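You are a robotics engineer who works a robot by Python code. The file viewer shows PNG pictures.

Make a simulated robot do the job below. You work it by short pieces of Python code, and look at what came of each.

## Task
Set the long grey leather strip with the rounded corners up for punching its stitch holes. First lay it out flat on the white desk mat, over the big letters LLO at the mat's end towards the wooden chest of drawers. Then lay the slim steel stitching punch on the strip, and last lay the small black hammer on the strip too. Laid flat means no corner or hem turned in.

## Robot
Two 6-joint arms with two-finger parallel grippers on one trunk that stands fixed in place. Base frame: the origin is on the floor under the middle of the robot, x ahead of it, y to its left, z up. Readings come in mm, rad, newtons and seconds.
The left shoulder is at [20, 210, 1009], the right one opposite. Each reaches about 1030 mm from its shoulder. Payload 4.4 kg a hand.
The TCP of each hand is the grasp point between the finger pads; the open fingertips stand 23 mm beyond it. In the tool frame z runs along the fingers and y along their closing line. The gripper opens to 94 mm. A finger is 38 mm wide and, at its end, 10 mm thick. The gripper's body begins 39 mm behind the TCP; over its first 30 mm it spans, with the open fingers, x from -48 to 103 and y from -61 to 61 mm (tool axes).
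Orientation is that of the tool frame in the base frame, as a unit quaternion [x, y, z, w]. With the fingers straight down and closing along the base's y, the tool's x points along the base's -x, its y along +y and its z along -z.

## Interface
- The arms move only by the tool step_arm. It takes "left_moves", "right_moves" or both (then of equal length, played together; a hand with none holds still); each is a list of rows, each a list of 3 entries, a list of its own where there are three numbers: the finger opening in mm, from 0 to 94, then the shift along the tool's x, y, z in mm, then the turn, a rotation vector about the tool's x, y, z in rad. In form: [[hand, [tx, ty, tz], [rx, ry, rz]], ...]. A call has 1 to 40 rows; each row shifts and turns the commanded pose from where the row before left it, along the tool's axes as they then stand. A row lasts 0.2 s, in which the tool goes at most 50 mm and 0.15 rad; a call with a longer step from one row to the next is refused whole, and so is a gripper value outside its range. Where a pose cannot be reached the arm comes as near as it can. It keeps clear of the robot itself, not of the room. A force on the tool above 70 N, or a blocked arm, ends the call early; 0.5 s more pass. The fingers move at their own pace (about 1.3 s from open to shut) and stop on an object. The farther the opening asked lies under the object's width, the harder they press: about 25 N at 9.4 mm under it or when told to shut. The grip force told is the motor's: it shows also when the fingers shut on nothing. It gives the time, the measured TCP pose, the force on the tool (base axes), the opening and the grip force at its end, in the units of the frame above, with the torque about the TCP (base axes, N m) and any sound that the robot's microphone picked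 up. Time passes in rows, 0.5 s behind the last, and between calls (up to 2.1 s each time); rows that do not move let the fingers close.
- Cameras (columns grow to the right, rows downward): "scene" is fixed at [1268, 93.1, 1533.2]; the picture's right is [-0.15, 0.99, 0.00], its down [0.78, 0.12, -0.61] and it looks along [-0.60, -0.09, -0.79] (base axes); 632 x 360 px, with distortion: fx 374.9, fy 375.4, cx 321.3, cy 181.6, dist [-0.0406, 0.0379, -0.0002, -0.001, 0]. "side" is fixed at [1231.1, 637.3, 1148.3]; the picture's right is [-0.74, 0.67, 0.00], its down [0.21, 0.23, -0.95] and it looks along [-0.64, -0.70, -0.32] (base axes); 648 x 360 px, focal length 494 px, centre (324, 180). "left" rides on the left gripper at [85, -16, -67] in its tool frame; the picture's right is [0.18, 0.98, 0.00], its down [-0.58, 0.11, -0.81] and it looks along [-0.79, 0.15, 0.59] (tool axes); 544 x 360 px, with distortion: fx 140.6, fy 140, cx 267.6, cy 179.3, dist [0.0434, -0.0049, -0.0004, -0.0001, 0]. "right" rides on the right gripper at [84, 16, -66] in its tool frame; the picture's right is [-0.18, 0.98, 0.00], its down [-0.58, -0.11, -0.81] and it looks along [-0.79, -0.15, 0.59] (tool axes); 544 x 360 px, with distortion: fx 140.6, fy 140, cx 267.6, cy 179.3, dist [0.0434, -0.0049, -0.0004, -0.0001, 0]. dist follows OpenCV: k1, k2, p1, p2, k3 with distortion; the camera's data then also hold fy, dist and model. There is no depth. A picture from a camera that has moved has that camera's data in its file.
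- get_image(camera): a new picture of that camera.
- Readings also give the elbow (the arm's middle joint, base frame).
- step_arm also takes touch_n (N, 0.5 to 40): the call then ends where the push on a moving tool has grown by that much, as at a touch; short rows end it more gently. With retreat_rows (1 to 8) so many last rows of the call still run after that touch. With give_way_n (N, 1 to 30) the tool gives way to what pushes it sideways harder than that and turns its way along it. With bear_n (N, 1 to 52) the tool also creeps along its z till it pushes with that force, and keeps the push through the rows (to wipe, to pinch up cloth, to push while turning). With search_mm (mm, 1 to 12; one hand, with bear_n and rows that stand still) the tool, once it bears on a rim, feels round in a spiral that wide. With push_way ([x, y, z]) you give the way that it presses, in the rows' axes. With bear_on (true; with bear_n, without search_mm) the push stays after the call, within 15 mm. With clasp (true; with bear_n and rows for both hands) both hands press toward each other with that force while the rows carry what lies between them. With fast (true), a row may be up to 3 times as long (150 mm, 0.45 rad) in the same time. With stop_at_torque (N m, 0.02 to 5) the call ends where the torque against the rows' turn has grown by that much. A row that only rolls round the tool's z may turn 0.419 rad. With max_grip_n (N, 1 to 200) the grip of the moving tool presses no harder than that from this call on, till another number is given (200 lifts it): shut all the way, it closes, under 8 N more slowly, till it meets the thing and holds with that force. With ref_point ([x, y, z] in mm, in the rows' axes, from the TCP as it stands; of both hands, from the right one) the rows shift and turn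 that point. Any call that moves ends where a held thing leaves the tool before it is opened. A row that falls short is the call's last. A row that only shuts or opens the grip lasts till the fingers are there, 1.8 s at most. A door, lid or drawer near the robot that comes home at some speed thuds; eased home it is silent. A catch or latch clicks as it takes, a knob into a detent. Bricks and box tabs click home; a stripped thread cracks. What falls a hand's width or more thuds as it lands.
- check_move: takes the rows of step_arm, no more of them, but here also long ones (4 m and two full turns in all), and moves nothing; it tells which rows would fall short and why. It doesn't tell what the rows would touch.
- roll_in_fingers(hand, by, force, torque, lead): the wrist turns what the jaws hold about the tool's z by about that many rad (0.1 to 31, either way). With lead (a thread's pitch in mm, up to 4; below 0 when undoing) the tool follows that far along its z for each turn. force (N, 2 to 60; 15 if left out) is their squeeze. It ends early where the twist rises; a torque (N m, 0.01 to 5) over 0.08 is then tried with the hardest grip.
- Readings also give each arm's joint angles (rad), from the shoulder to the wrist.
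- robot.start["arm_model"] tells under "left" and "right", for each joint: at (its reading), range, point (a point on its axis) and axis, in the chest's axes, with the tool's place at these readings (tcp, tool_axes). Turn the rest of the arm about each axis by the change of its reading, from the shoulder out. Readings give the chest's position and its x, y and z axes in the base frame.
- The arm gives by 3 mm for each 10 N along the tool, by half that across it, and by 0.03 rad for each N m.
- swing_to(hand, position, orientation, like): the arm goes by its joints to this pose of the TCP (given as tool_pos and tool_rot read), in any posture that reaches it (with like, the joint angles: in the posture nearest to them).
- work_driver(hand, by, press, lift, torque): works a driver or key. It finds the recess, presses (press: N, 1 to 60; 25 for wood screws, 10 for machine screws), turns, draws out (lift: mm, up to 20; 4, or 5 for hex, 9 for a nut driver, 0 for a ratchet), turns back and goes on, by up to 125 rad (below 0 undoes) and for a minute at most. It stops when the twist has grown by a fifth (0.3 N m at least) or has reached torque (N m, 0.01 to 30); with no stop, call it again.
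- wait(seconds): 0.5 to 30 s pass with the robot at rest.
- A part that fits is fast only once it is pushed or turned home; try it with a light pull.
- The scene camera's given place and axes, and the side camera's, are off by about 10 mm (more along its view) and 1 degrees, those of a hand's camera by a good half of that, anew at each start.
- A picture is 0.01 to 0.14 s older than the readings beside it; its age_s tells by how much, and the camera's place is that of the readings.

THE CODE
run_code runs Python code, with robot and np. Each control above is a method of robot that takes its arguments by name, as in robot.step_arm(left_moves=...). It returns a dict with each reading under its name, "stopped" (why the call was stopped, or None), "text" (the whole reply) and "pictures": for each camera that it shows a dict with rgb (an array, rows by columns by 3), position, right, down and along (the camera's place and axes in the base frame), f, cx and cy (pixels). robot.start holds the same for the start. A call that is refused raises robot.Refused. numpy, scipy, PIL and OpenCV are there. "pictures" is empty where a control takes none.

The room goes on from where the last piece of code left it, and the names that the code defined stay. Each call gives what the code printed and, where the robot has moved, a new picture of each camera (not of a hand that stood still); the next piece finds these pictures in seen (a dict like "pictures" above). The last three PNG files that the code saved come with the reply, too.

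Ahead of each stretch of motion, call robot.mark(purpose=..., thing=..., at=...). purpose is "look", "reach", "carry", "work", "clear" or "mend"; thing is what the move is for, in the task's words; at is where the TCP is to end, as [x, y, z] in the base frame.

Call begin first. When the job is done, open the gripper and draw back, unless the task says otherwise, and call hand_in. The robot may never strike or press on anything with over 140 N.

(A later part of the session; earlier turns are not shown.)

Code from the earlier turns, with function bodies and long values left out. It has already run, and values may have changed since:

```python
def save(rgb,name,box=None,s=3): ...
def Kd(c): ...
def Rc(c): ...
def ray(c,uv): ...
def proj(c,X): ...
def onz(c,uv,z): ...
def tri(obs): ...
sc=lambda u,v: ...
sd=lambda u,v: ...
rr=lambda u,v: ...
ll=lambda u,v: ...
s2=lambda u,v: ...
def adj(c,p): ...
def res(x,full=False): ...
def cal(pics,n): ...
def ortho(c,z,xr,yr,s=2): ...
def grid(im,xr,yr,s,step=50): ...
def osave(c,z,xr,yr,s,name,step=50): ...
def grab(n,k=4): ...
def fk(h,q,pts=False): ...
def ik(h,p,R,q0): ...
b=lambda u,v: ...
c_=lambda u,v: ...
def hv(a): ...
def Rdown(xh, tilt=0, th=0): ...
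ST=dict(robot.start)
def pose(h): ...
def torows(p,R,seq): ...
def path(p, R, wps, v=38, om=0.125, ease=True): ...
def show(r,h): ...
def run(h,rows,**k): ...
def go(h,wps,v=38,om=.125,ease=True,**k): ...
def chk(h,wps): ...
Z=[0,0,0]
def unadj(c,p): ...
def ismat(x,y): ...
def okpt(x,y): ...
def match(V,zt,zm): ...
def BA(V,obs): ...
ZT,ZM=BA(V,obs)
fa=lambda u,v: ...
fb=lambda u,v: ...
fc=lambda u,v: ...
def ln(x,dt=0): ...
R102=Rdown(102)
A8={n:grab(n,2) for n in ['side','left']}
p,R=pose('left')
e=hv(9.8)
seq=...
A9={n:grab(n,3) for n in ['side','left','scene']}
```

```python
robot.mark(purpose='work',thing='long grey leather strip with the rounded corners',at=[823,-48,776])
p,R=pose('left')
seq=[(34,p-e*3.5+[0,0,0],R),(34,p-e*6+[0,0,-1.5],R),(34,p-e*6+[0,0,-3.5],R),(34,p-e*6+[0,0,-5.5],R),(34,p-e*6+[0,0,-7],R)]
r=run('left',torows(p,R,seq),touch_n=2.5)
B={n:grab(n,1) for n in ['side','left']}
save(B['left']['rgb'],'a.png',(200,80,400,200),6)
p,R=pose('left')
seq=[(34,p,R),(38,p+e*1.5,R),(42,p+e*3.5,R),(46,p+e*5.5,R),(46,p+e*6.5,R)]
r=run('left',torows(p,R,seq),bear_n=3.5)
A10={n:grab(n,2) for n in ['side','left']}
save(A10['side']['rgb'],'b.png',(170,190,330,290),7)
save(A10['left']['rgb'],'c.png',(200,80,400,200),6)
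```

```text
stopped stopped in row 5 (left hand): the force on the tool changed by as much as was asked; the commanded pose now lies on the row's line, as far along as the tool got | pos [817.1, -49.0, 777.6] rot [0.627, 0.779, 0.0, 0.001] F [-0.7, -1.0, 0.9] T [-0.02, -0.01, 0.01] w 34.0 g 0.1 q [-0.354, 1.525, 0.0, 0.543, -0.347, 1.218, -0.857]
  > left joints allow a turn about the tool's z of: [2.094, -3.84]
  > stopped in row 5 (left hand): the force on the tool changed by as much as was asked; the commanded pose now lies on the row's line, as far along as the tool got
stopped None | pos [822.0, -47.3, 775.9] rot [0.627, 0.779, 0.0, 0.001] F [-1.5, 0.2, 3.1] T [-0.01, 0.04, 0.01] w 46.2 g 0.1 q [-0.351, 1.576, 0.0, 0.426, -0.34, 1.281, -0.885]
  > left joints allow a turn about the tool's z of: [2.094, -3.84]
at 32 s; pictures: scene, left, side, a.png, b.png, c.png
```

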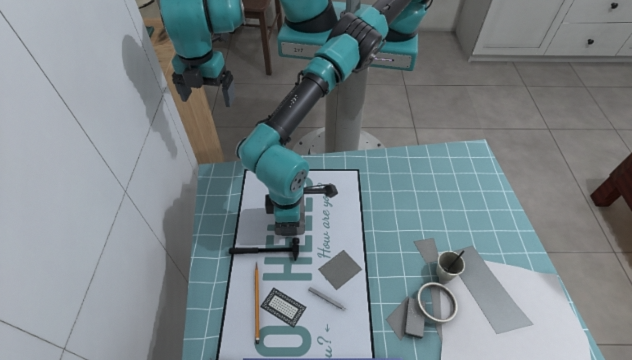

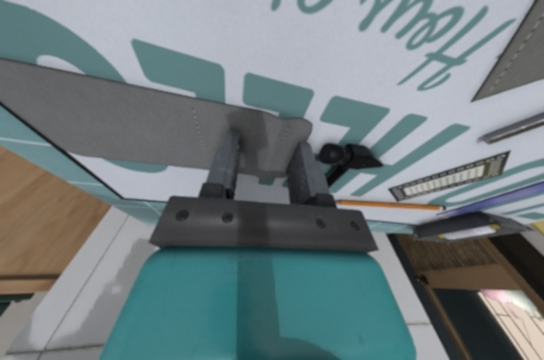

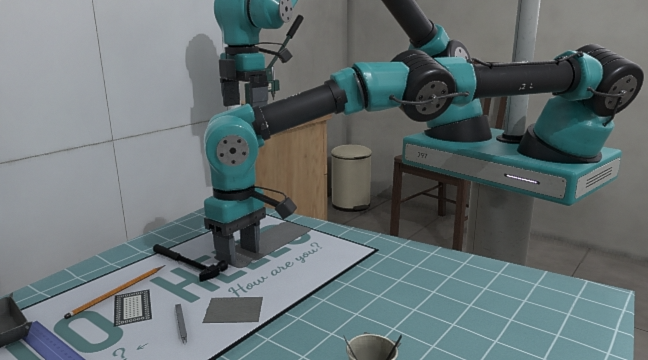

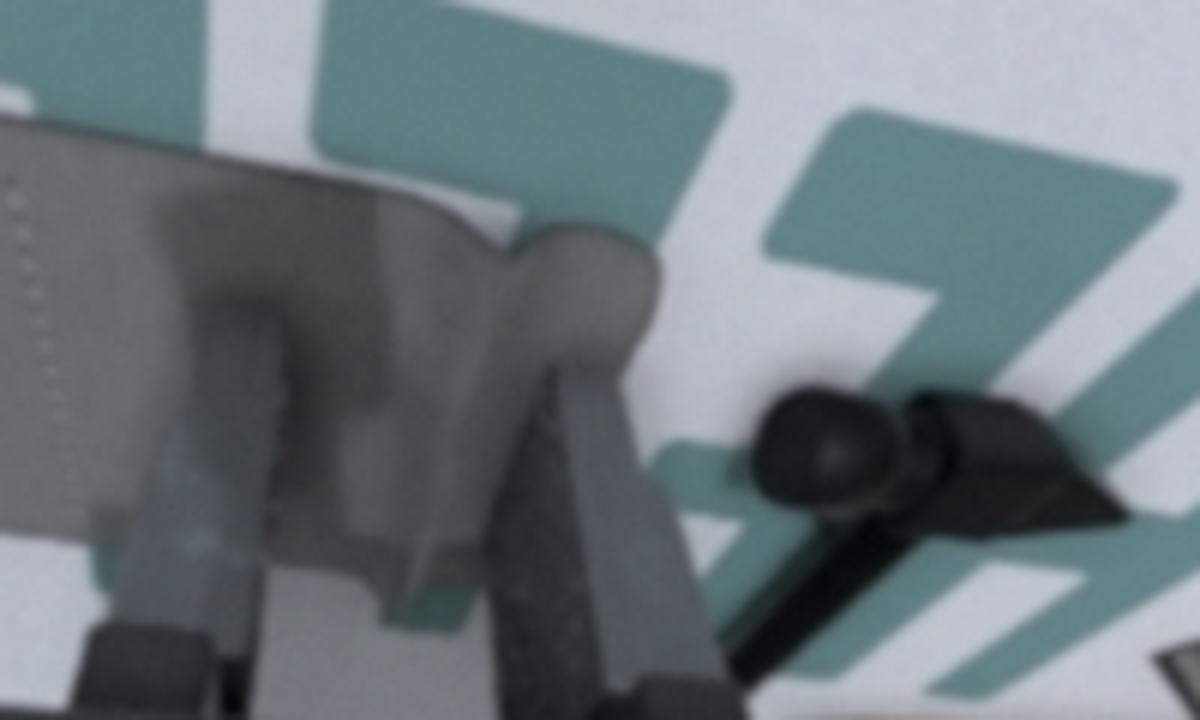

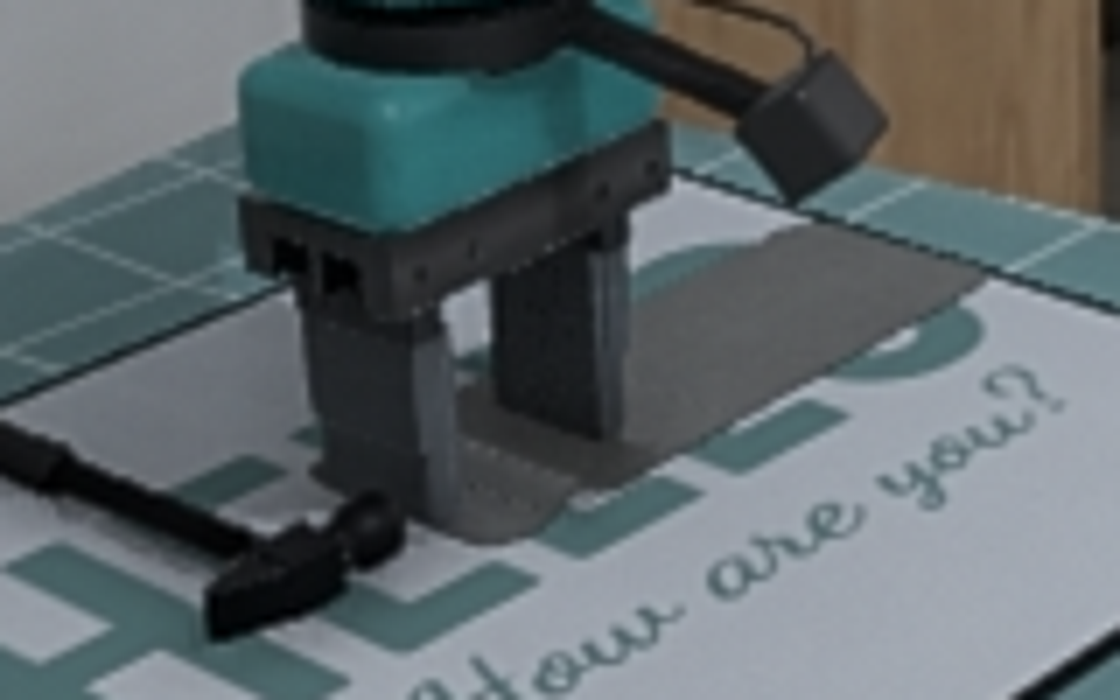

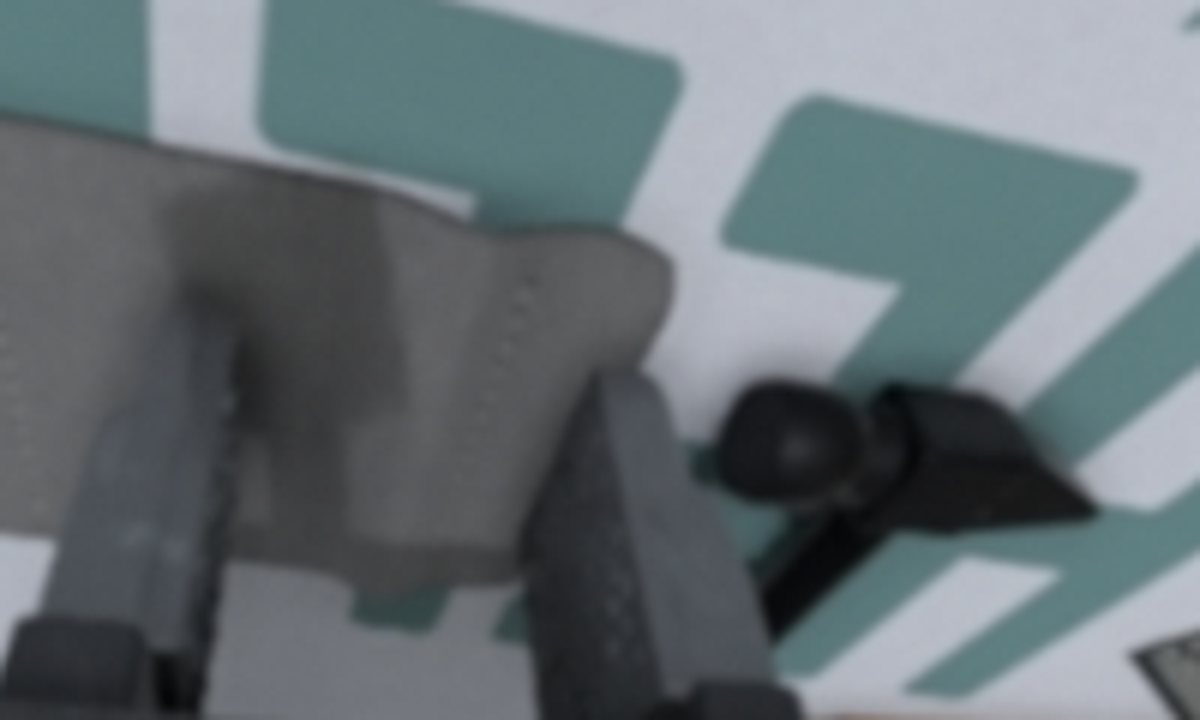

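```python
p,R=pose('left')
seq=[(46,p+e*.8,R),(52,p+e*2,R),(52,p+e*2.5,R)]
r=run('left',torows(p,R,seq),bear_n=4)
A11={n:grab(n,2) for n in ['side','left']}
save(A11['side']['rgb'],'b.png',(170,190,330,290),7)
save(A11['left']['rgb'],'c.png',(0,20,420,220),3.5)
```

```text
stopped None | pos [826.1, -48.1, 776.6] rot [0.627, 0.779, 0.0, 0.001] F [-0.6, 0.6, 3.0] T [0.01, 0.06, 0.01] w 51.8 g 0.0 q [-0.349, 1.628, 0.0, 0.305, -0.335, 1.346, -0.909]
  > left joints allow a turn about the tool's z of: [2.094, -3.84]
at 33 s; pictures: scene, left, side, b.png, c.png
```

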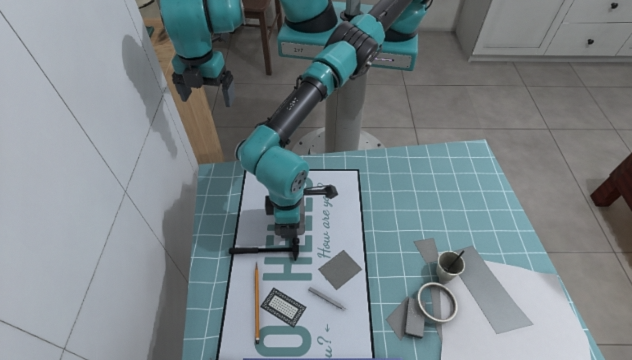

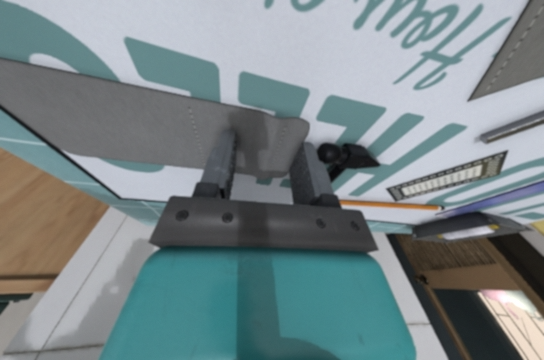

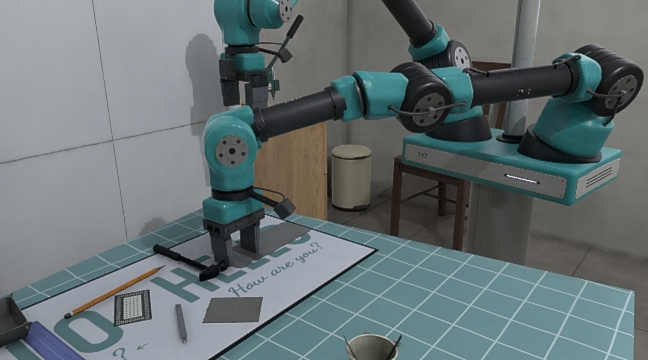

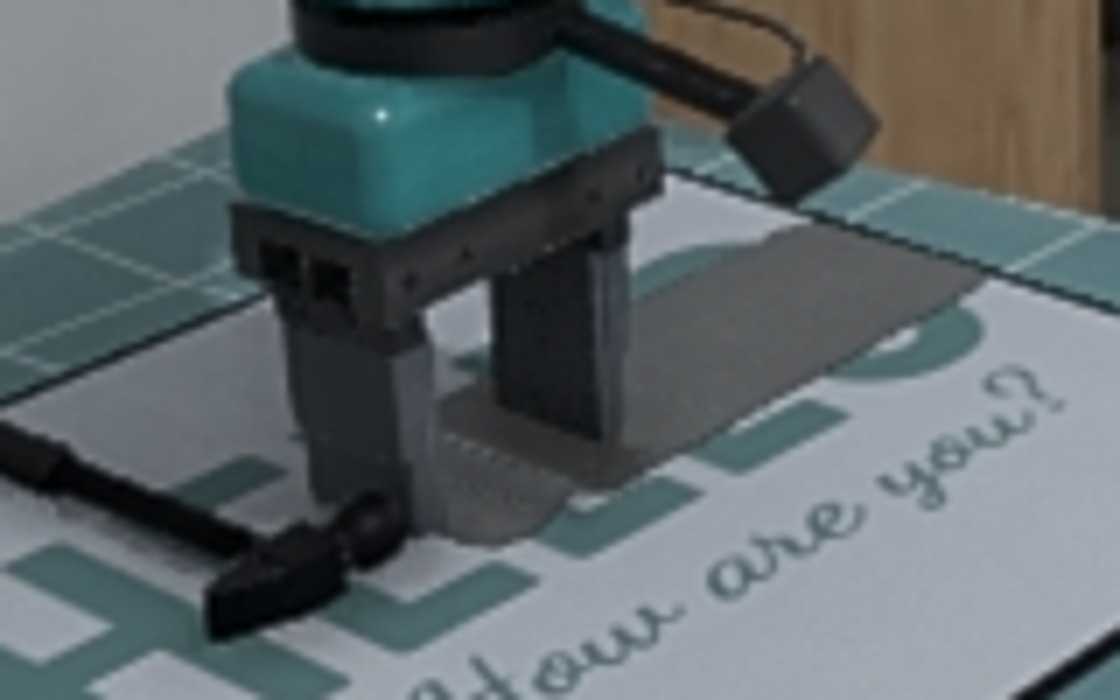

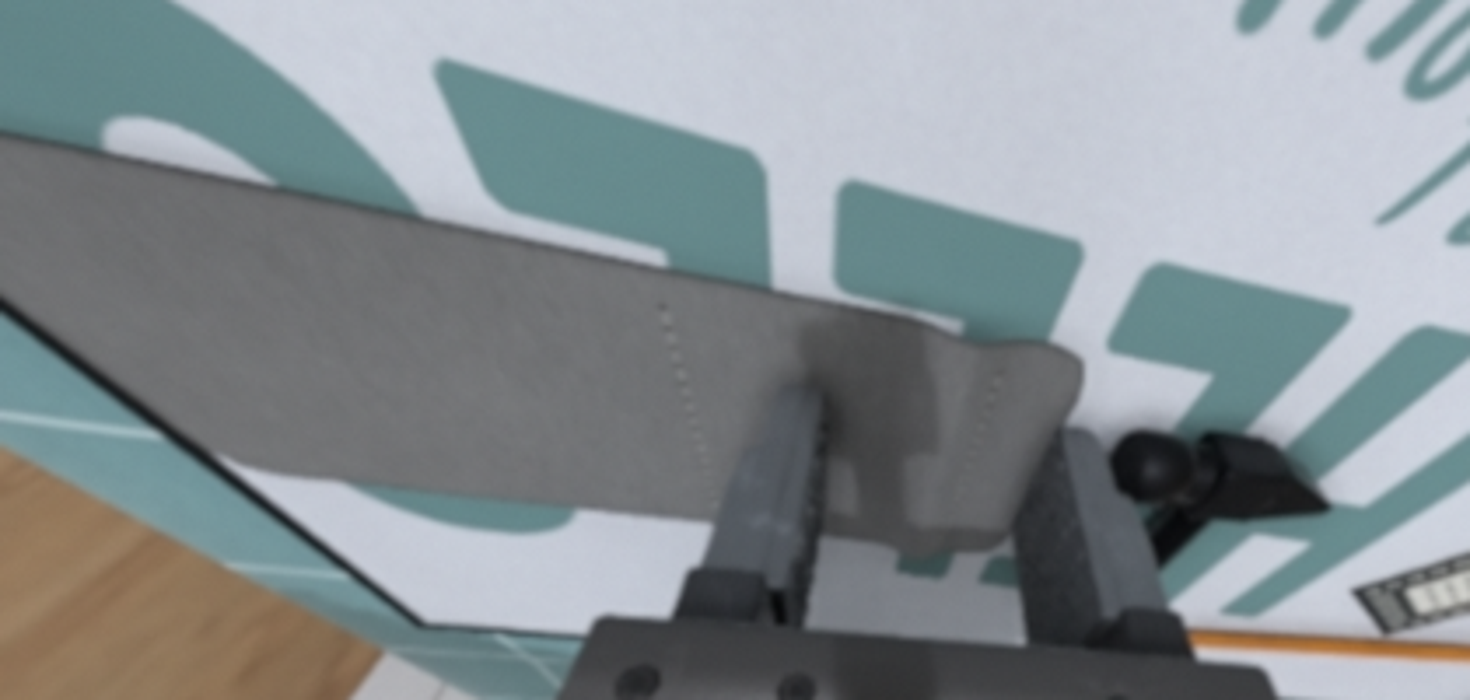

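```python
robot.mark(purpose='work',thing='long grey leather strip with the rounded corners',at=[825,-46,776])
p,R=pose('left');c=np.array([824.5,-46.5,0])
seq=[(52,p+[-1,0,6],R),(46,c+[0,0,787],R),(4,c+[0,0,787],R),(4,c+[0,0,787],R)]
rows=torows(p,R,seq);rows[2]=[4,Z,Z];rows=rows[:3]
r=run('left',rows)
r=go('left',[(4,c+[0,0,773],R)],v=3,ease=False,touch_n=6)
A12={n:grab(n,2) for n in ['side','left']}
save(A12['side']['rgb'],'b.png',(170,190,330,290),7)
save(A12['left']['rgb'],'c.png',(0,20,420,220),3.5)
osave(A11['left'],ZM+3,(930,1050),(0,130),7,'a.png',step=10)
```

```text
stopped None | pos [823.7, -46.8, 785.6] rot [0.627, 0.779, 0.0, 0.001] F [-0.7, -0.6, -0.1] T [0.01, -0.01, 0.01] w 4.3 g 0.0 q [-0.353, 1.571, 0.0, 0.414, -0.339, 1.299, -0.89]
  > left joints allow a turn about the tool's z of: [2.094, -3.84]
stopped stopped in row 5 (left hand): the force on the tool changed by as much as was asked; the commanded pose now lies on the row's line, as far along as the tool got | pos [825.4, -46.1, 776.4] rot [0.627, 0.779, 0.001, 0.0] F [-0.6, -0.4, 2.8] T [0.01, -0.01, -0.01] w 4.4 g 0.1 q [-0.347, 1.606, 0.0, 0.356, -0.337, 1.319, -0.902]
  > left joints allow a turn about the tool's z of: [2.094, -3.84]
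  > stopped in row 5 (left hand): the force on the tool changed by as much as was asked; the commanded pose now lies on the row's line, as far along as the tool got
at 36 s; pictures: scene, left, side, b.png, c.png, a.png
```

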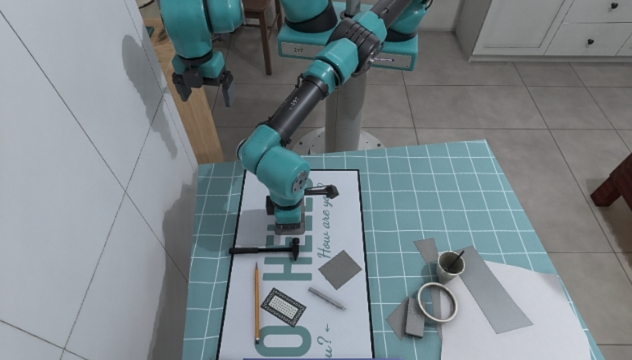

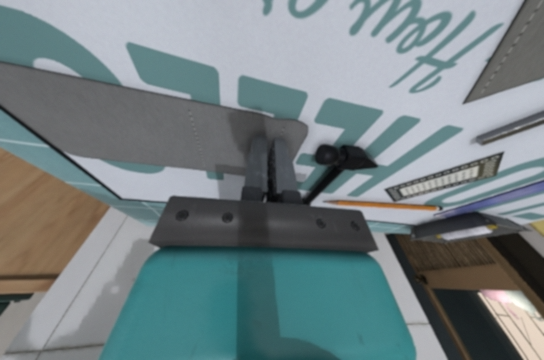

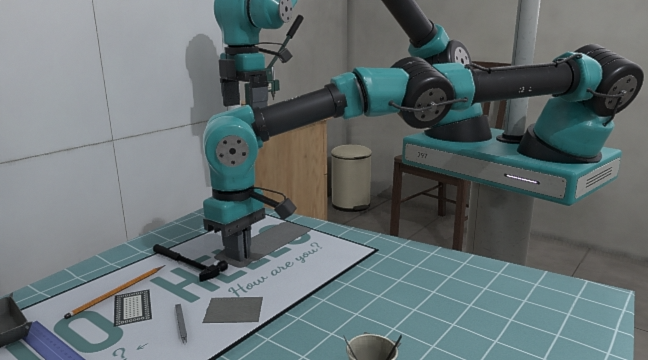

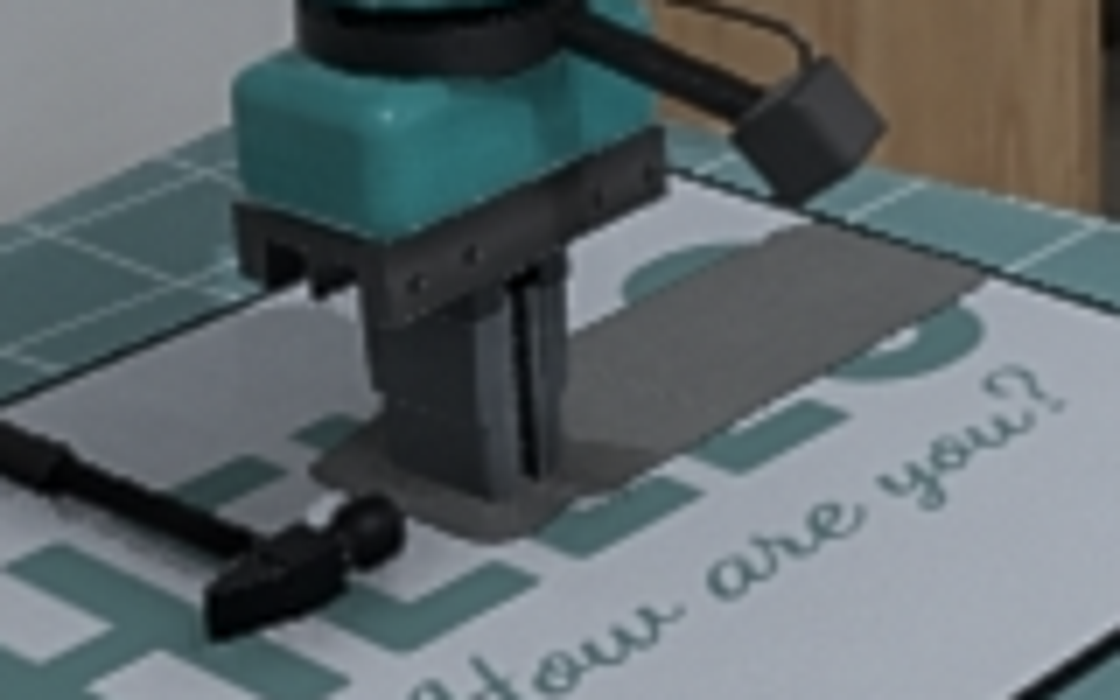

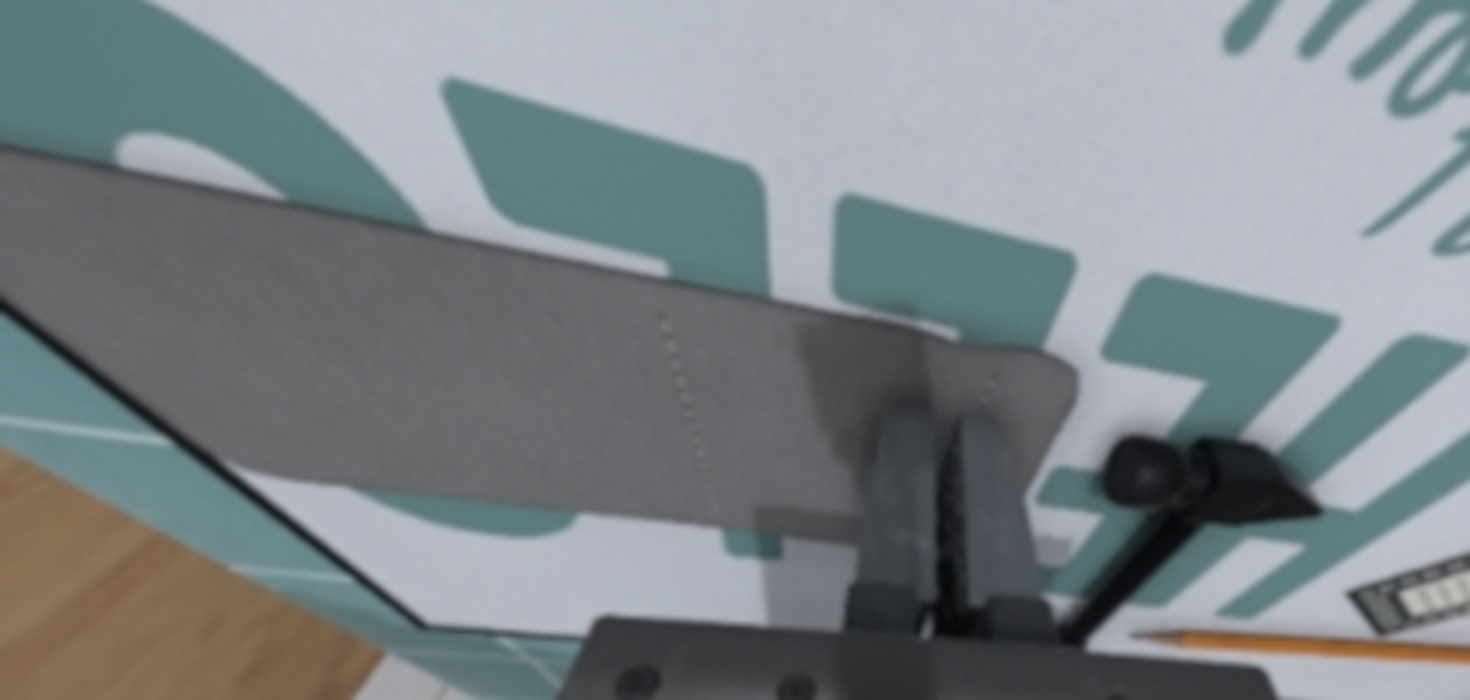

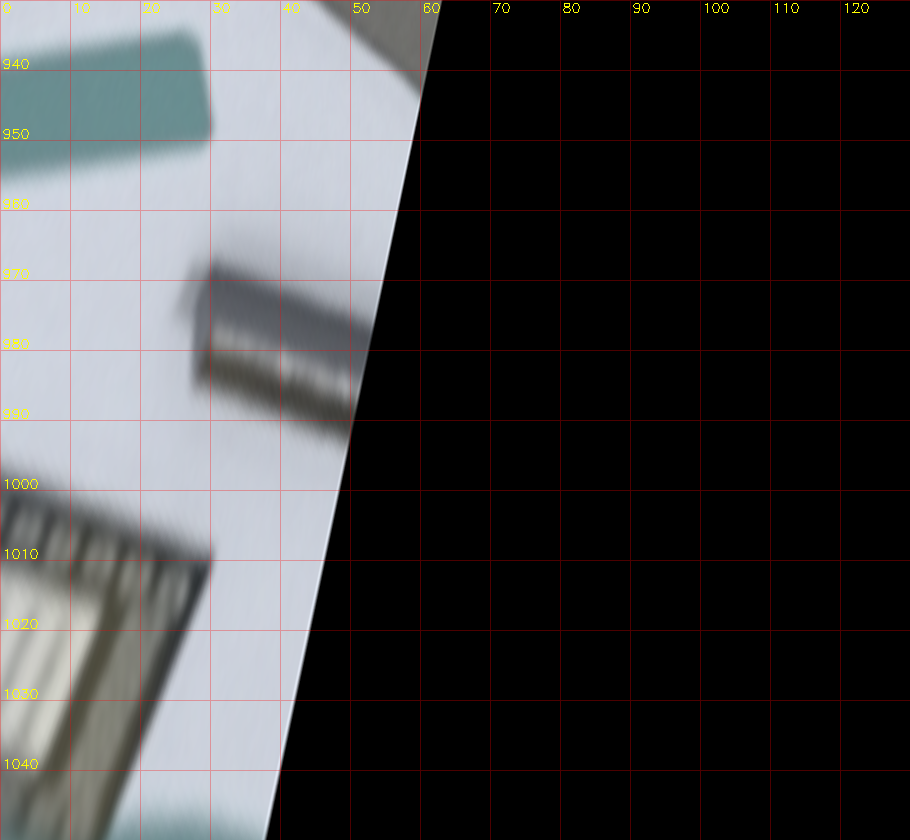

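```python
TL=55
def RP(hd): return Rdown(hd,TL,hd)
CORN=np.array([-19,0,23.])
def PP(x,y,h,hd): # TCP for lower fingertip corner at x,y, h above the mat
    R=RP(hd);return np.array([x,y,752+h])-R@CORN,R
p,R=pose('left')
W=[(4,[820,-45,800],R),(70,[850,0,860],Rdown(70,22,10)),(70,*PP(945,62,70,18)),(70,*PP(980,71,25,15))]
seq=path(p,R,W,v=34,om=.13);rows=torows(p,R,seq);print(len(rows),robot.check_move(left_moves=rows)['text'])
q=ST['left_joint angles']
W2=[(70,*PP(987,73,0,15)),(70,*PP(962,90,0,20)),(30,*PP(982,76,0,20)),(0,*PP(960,70,50,20)),(0,*PP(850,10,70,15)),(0,*PP(730,-40,50,10)),(0,*PP(721,-44,1,10))]
for w,a,b_ in seq+W2:
    q,er=ik('left',np.array(a),b_,q);print(np.round(a),q.round(2),round(er,1))
chk('left',W+W2)
```

```text
18 every row is in reach
[821. -46. 792.] [-0.35  1.53  0.    0.5  -0.35  1.26 -0.87] 0.0
[821. -42. 813.] [-0.37  1.44  0.    0.66 -0.4   1.17 -0.89] 0.0
[824. -35. 829.] [-0.37  1.37  0.    0.77 -0.47  1.08 -0.94] 0.0
[830. -26. 842.] [-0.37  1.33  0.    0.86 -0.54  0.99 -0.99] 0.0
[837. -16. 852.] [-0.36  1.28  0.    0.94 -0.62  0.91 -1.04] 0.0
[844.  -7. 858.] [-0.35  1.25  0.    1.01 -0.7   0.83 -1.08] 0.0
[851.   2. 860.] [-0.33  1.23  0.    1.06 -0.8   0.75 -1.1 ] 0.0
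[859.   9. 860.] [-0.32  1.24  0.    1.09 -0.92  0.74 -1.11] 0.0
[866.  16. 860.] [-0.31  1.24  0.    1.11 -1.04  0.72 -1.11] 0.0
[874.  23. 859.] [-0.3   1.24  0.    1.12 -1.17  0.71 -1.12] 0.0
[883.  30. 858.] [-0.28  1.25  0.    1.13 -1.31  0.7  -1.12] 0.0
[893.  37. 857.] [-0.26  1.26  0.    1.14 -1.44  0.69 -1.13] 0.0
[904.  43. 856.] [-0.24  1.27  0.    1.13 -1.57  0.68 -1.14] 0.0
[915.  50. 854.] [-0.22  1.28  0.    1.12 -1.69  0.67 -1.15] 0.0
[928.  56. 852.] [-0.2   1.31  0.    1.09 -1.81  0.65 -1.17] 0.0
[945.  62. 845.] [-0.17  1.35  0.    1.02 -1.88  0.62 -1.23] 0.0
[963.  67. 819.] [-0.15  1.43  0.    0.88 -1.84  0.57 -1.32] 0.0
[972.  69. 806.] [-0.14  1.49  0.    0.79 -1.79  0.54 -1.38] 0.0
[979.  71. 781.] [-0.13  1.57  0.    0.66 -1.73  0.53 -1.47] 0.0
[955.  87. 781.] [-0.12  1.46  0.    0.89 -1.91  0.62 -1.2 ] 0.0
[975.  73. 781.] [-0.15  1.58  0.    0.64 -1.69  0.61 -1.44] 0.0
[953.  67. 831.] [-0.17  1.4   0.    0.93 -1.82  0.65 -1.26] 0.0
[842.   8. 851.] [-0.24  1.17  0.    1.47 -2.15  0.75 -0.85] 0.0
[722. -41. 831.] [-0.31  1.1   0.    1.83 -2.34  0.9  -0.58] 0.0
[713. -45. 782.] [-0.29  1.18  0.    1.81 -2.4   0.95 -0.51] 0.0
every row is in reach
at 36 s; pictures: scene, side
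```

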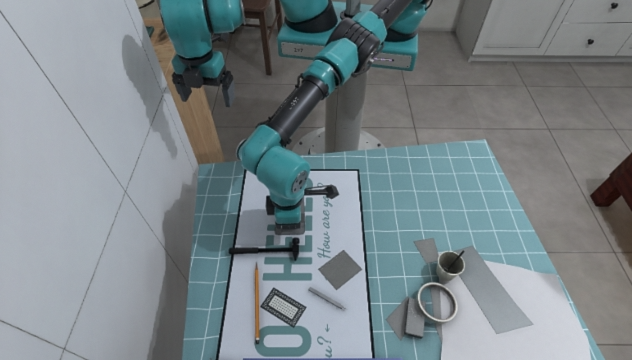

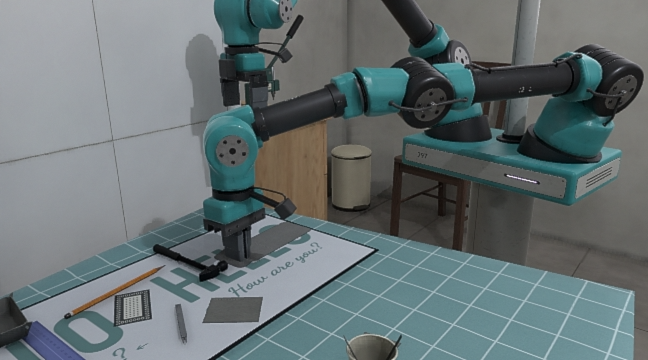

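```python
robot.mark(purpose='reach',thing='slim steel stitching punch',at=[979,71,781])
r=run('left',rows)
A13={n:grab(n,3) for n in ['side','left','scene']}
osave(A13['left'],ZM+4,(900,1060),(-10,150),6,'a.png',step=10)
osave(A13['scene'],ZM+4,(900,1060),(-10,150),6,'c.png',step=10)
save(A13['side']['rgb'],'b.png',(130,190,340,360),6)
```

```text
stopped None | pos [972.2, 69.2, 804.0] rot [0.88, 0.116, 0.456, -0.057] F [0.7, 0.1, -0.3] T [0.02, 0.02, -0.04] w 70.4 g 0.1 q [-0.141, 1.485, 0.0, 0.791, -1.794, 0.538, -1.381]
  > left joints allow a turn about the tool's z of: [1.571, -4.363]
at 40 s; pictures: scene, left, side, a.png, c.png, b.png
```

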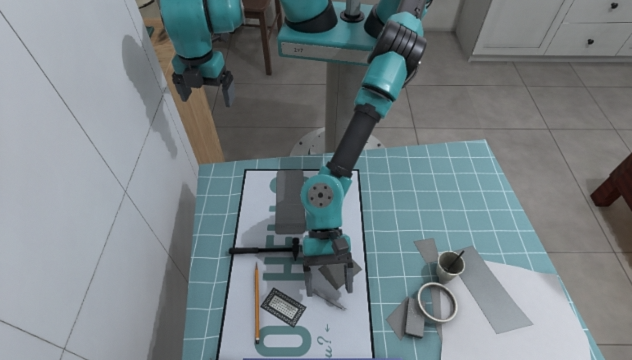

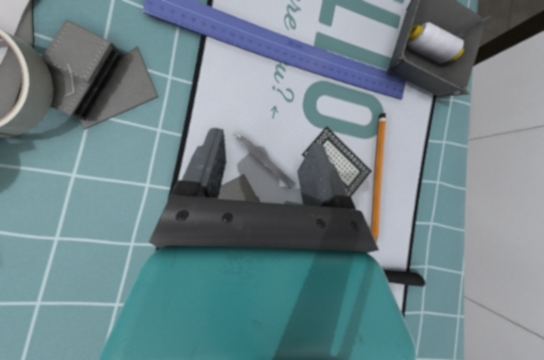

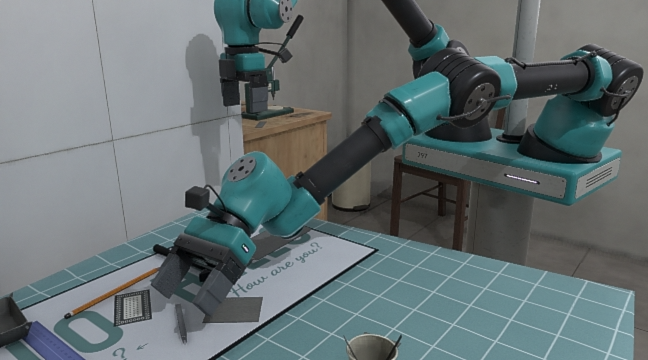

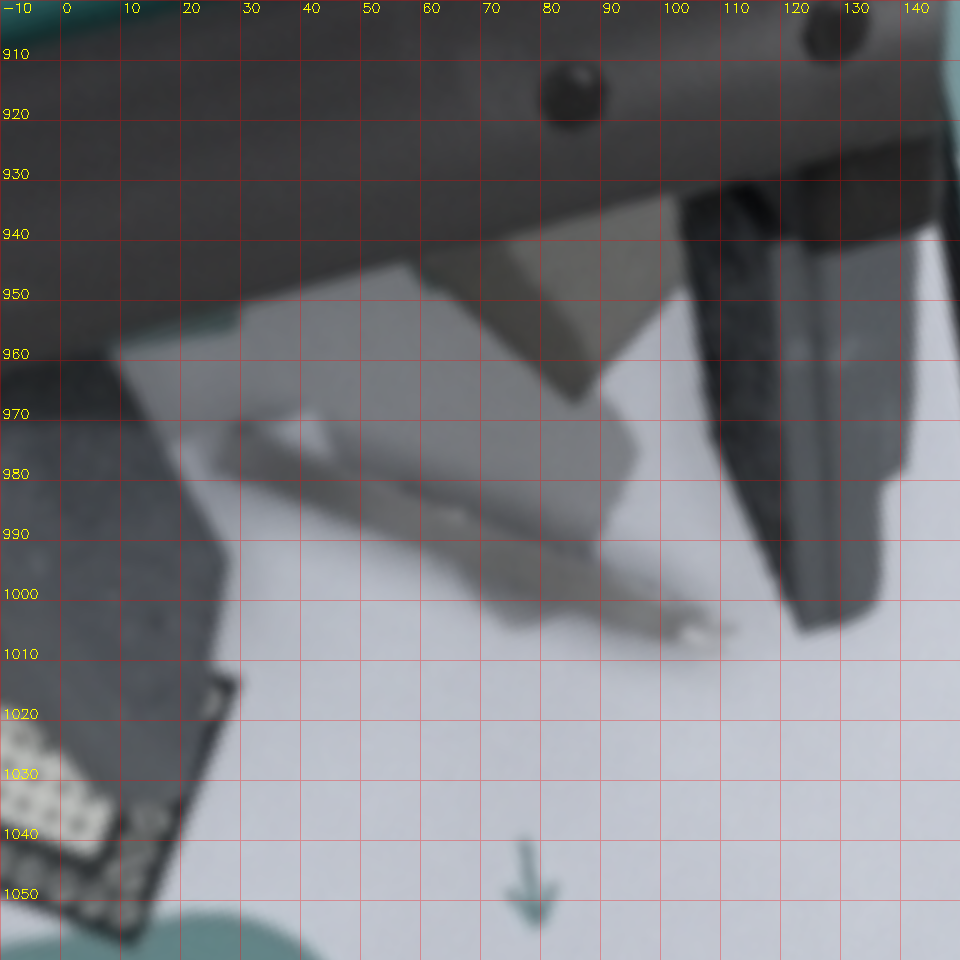

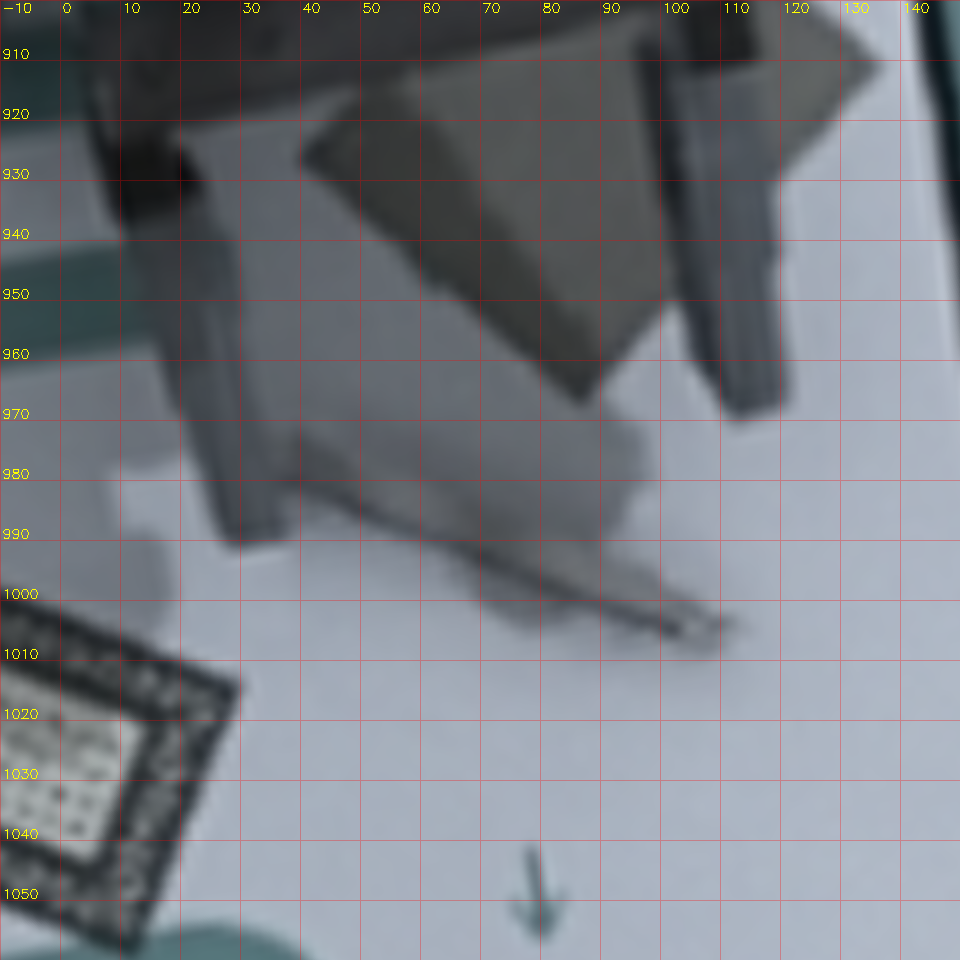

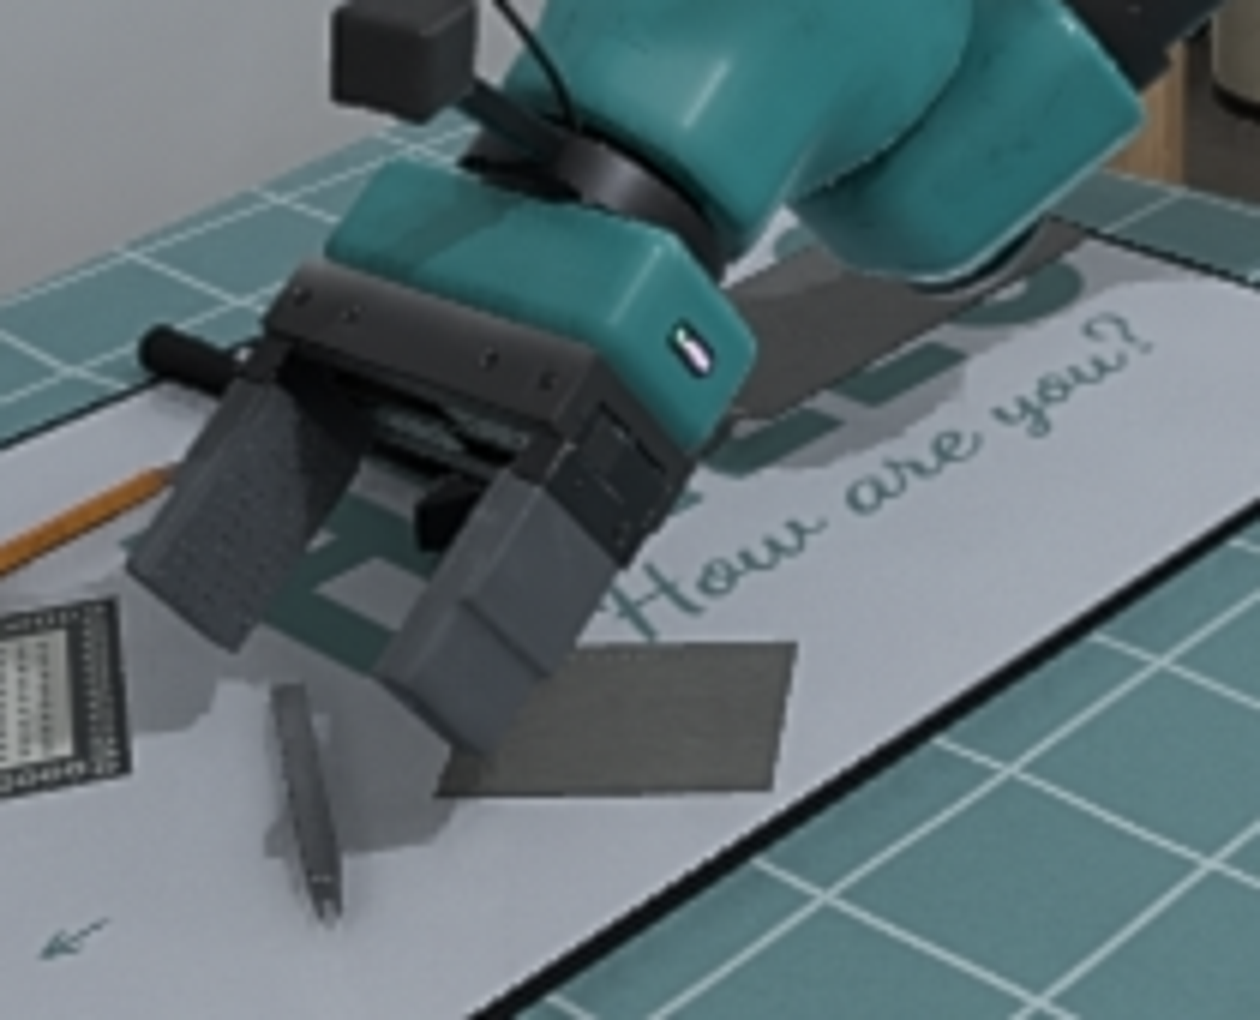

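```python
o,d=ray(A13['side'],(285,238));t=((np.array([820,38])-o[:2])@d[:2])/(d[:2]@d[:2]);print('wrist housing low point',o+t*d)
r=go('left',[(70,*PP(986,73,10,15)),(70,*PP(986.5,73,-4,15))],v=3.5,ease=False,touch_n=2)
p,R=pose('left');print('corner',p+R@CORN,'y axis',R[:,1])
A14={n:grab(n,2) for n in ['side','left']}
osave(A14['left'],ZM+4,(900,1060),(-10,150),6,'a.png',step=10)
save(A14['side']['rgb'],'b.png',(130,190,340,360),6)
```

```text
wrist housing low point [796.1985  56.1002 813.6312]
stopped stopped in row 9 (left hand): the force on the tool changed by as much as was asked; the commanded pose now lies on the row's line, as far along as the tool got | pos [979.8, 71.4, 782.0] rot [0.88, 0.116, 0.457, -0.062] F [-0.2, -0.6, 2.1] T [0.02, -0.02, -0.01] w 70.3 g 0.0 q [-0.136, 1.569, 0.0, 0.66, -1.721, 0.529, -1.475]
  > left joints allow a turn about the tool's z of: [1.571, -4.363]
  > stopped in row 9 (left hand): the force on the tool changed by as much as was asked; the commanded pose now lies on the row's line, as far along as the tool got
corner [987.4015  73.5448 753.2317] y axis [ 0.2607 -0.9654 -0.0031]
at 42 s; pictures: scene, left, side, a.png, b.png
```

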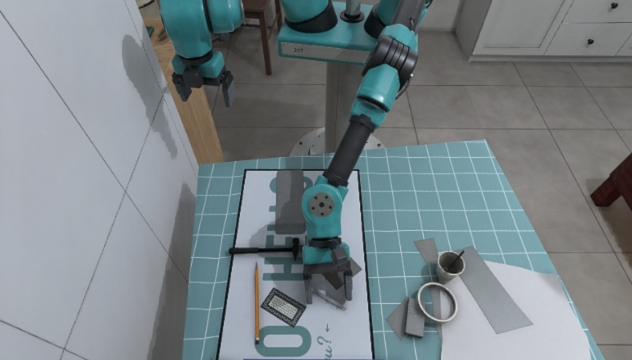

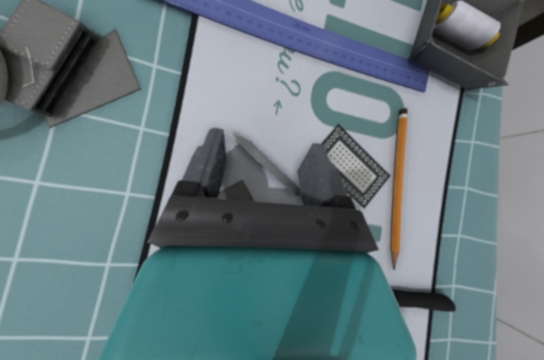

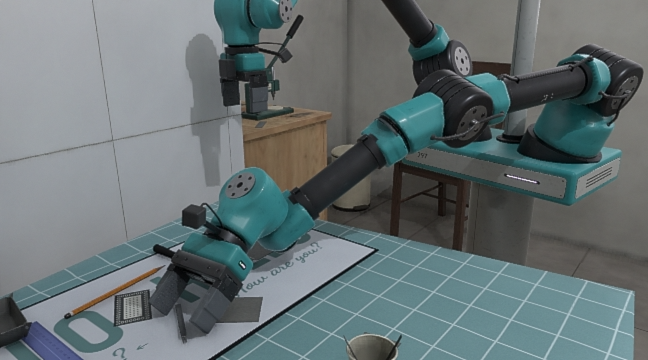

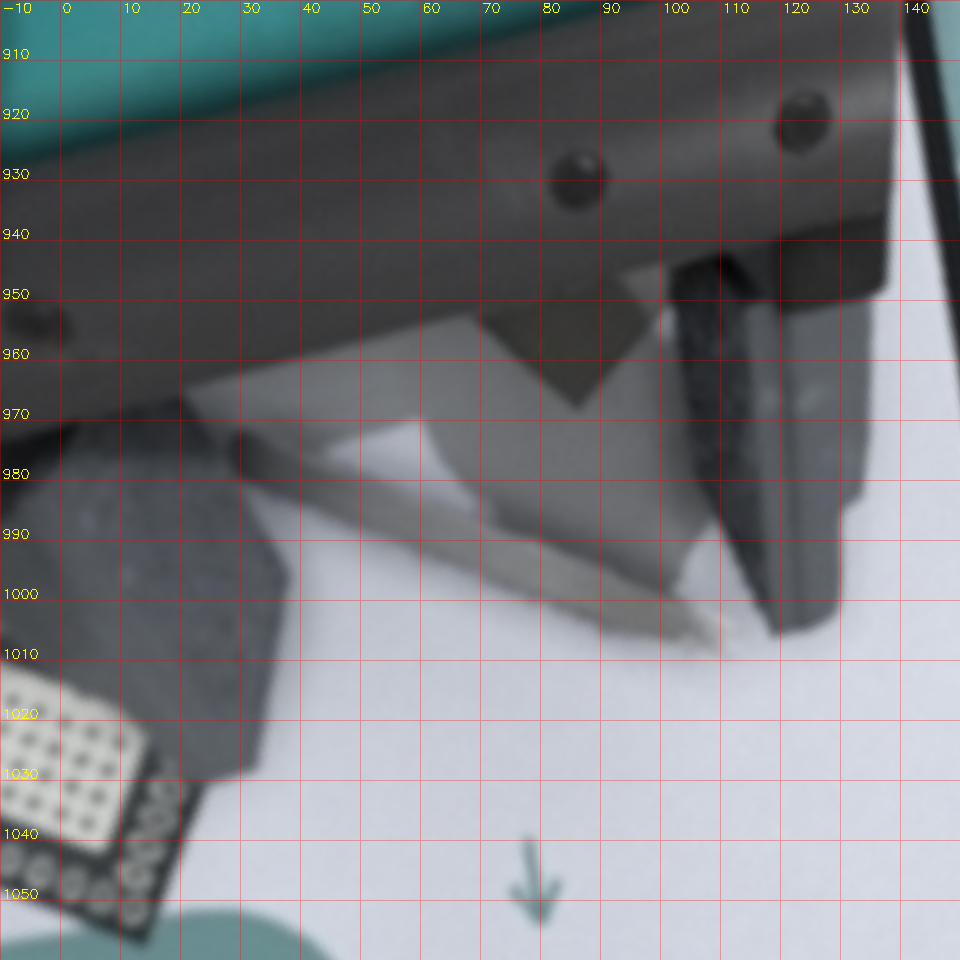

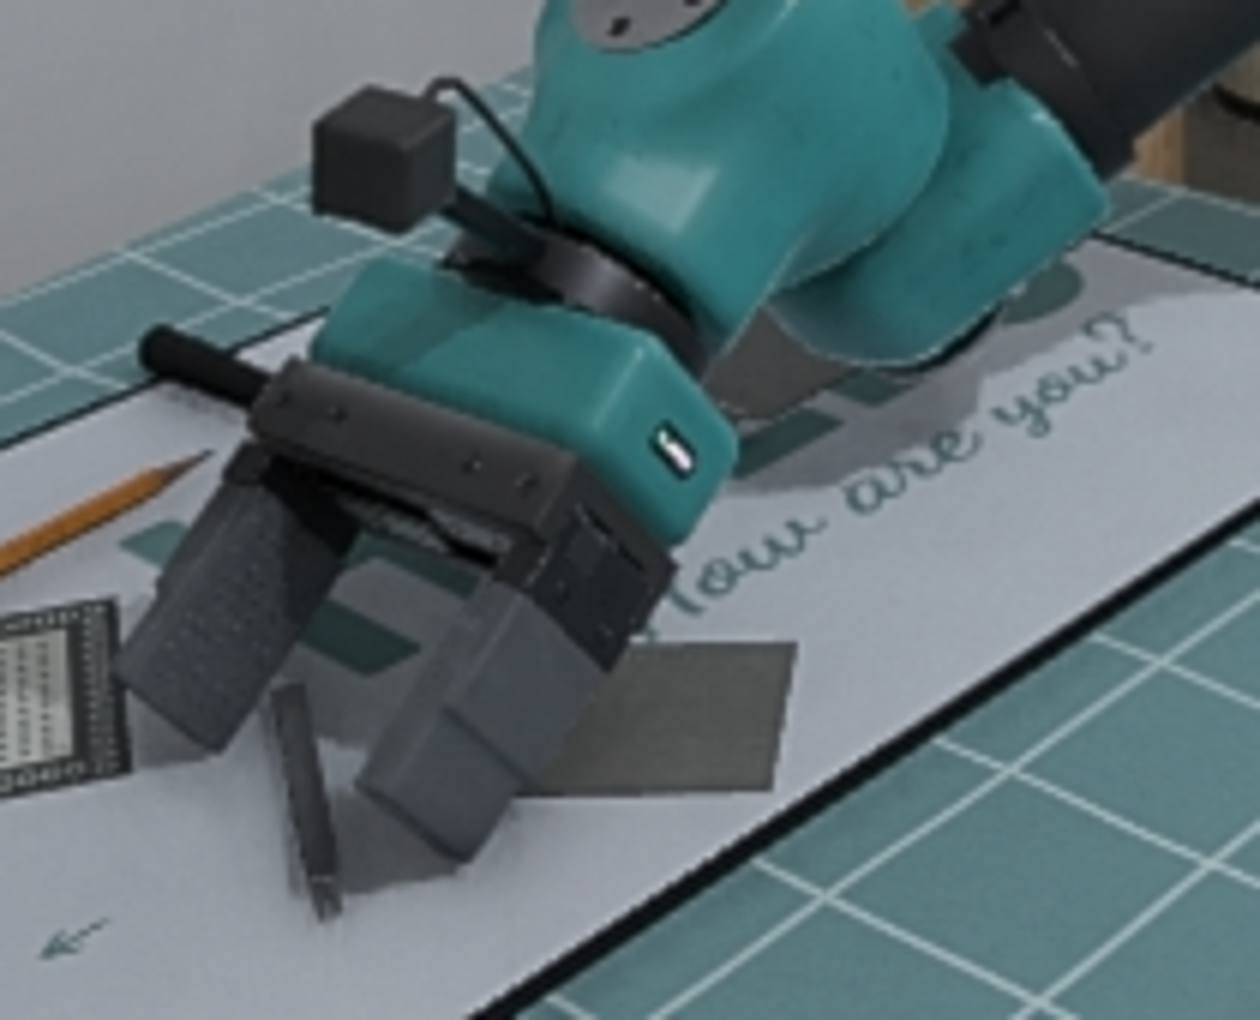

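```python
p,R=pose('left');H0=(p+R@CORN)[2]-752+0.9
def byR(x,y,hd,w=70):
    c=np.array([x,y])+hv(hd+90)[:2]*w/2;return (w,*PP(c[0],c[1],H0,hd))
W=[byR(989,42,15),byR(977.5,47.5,16.5),byR(967.5,56,18)]
robot.mark(purpose='work',thing='slim steel stitching punch',at=[round(float(v)) for v in W[-1][1]])
r=go('left',W,v=5)
p,R=pose('left');print('corner',p+R@CORN,'y axis',R[:,1])
A15={n:grab(n,2) for n in ['side','left']}
osave(A15['left'],ZM+4,(900,1060),(-10,150),6,'a.png',step=10)
save(A15['side']['rgb'],'b.png',(130,250,280,360),8)
```

```text
stopped None | pos [947.2, 86.6, 782.5] rot [0.876, 0.136, 0.458, -0.07] F [-0.2, 0.5, -0.1] T [0.02, 0.01, 0.0] w 70.4 g 0.1 q [-0.106, 1.429, 0.0, 0.967, -1.997, 0.593, -1.138]
  > left joints allow a turn about the tool's z of: [1.745, -4.014]
corner [954.8772  88.9758 753.77  ] y axis [ 0.3022 -0.9532  0.0019]
at 44 s; pictures: scene, left, side, a.png, b.png
```

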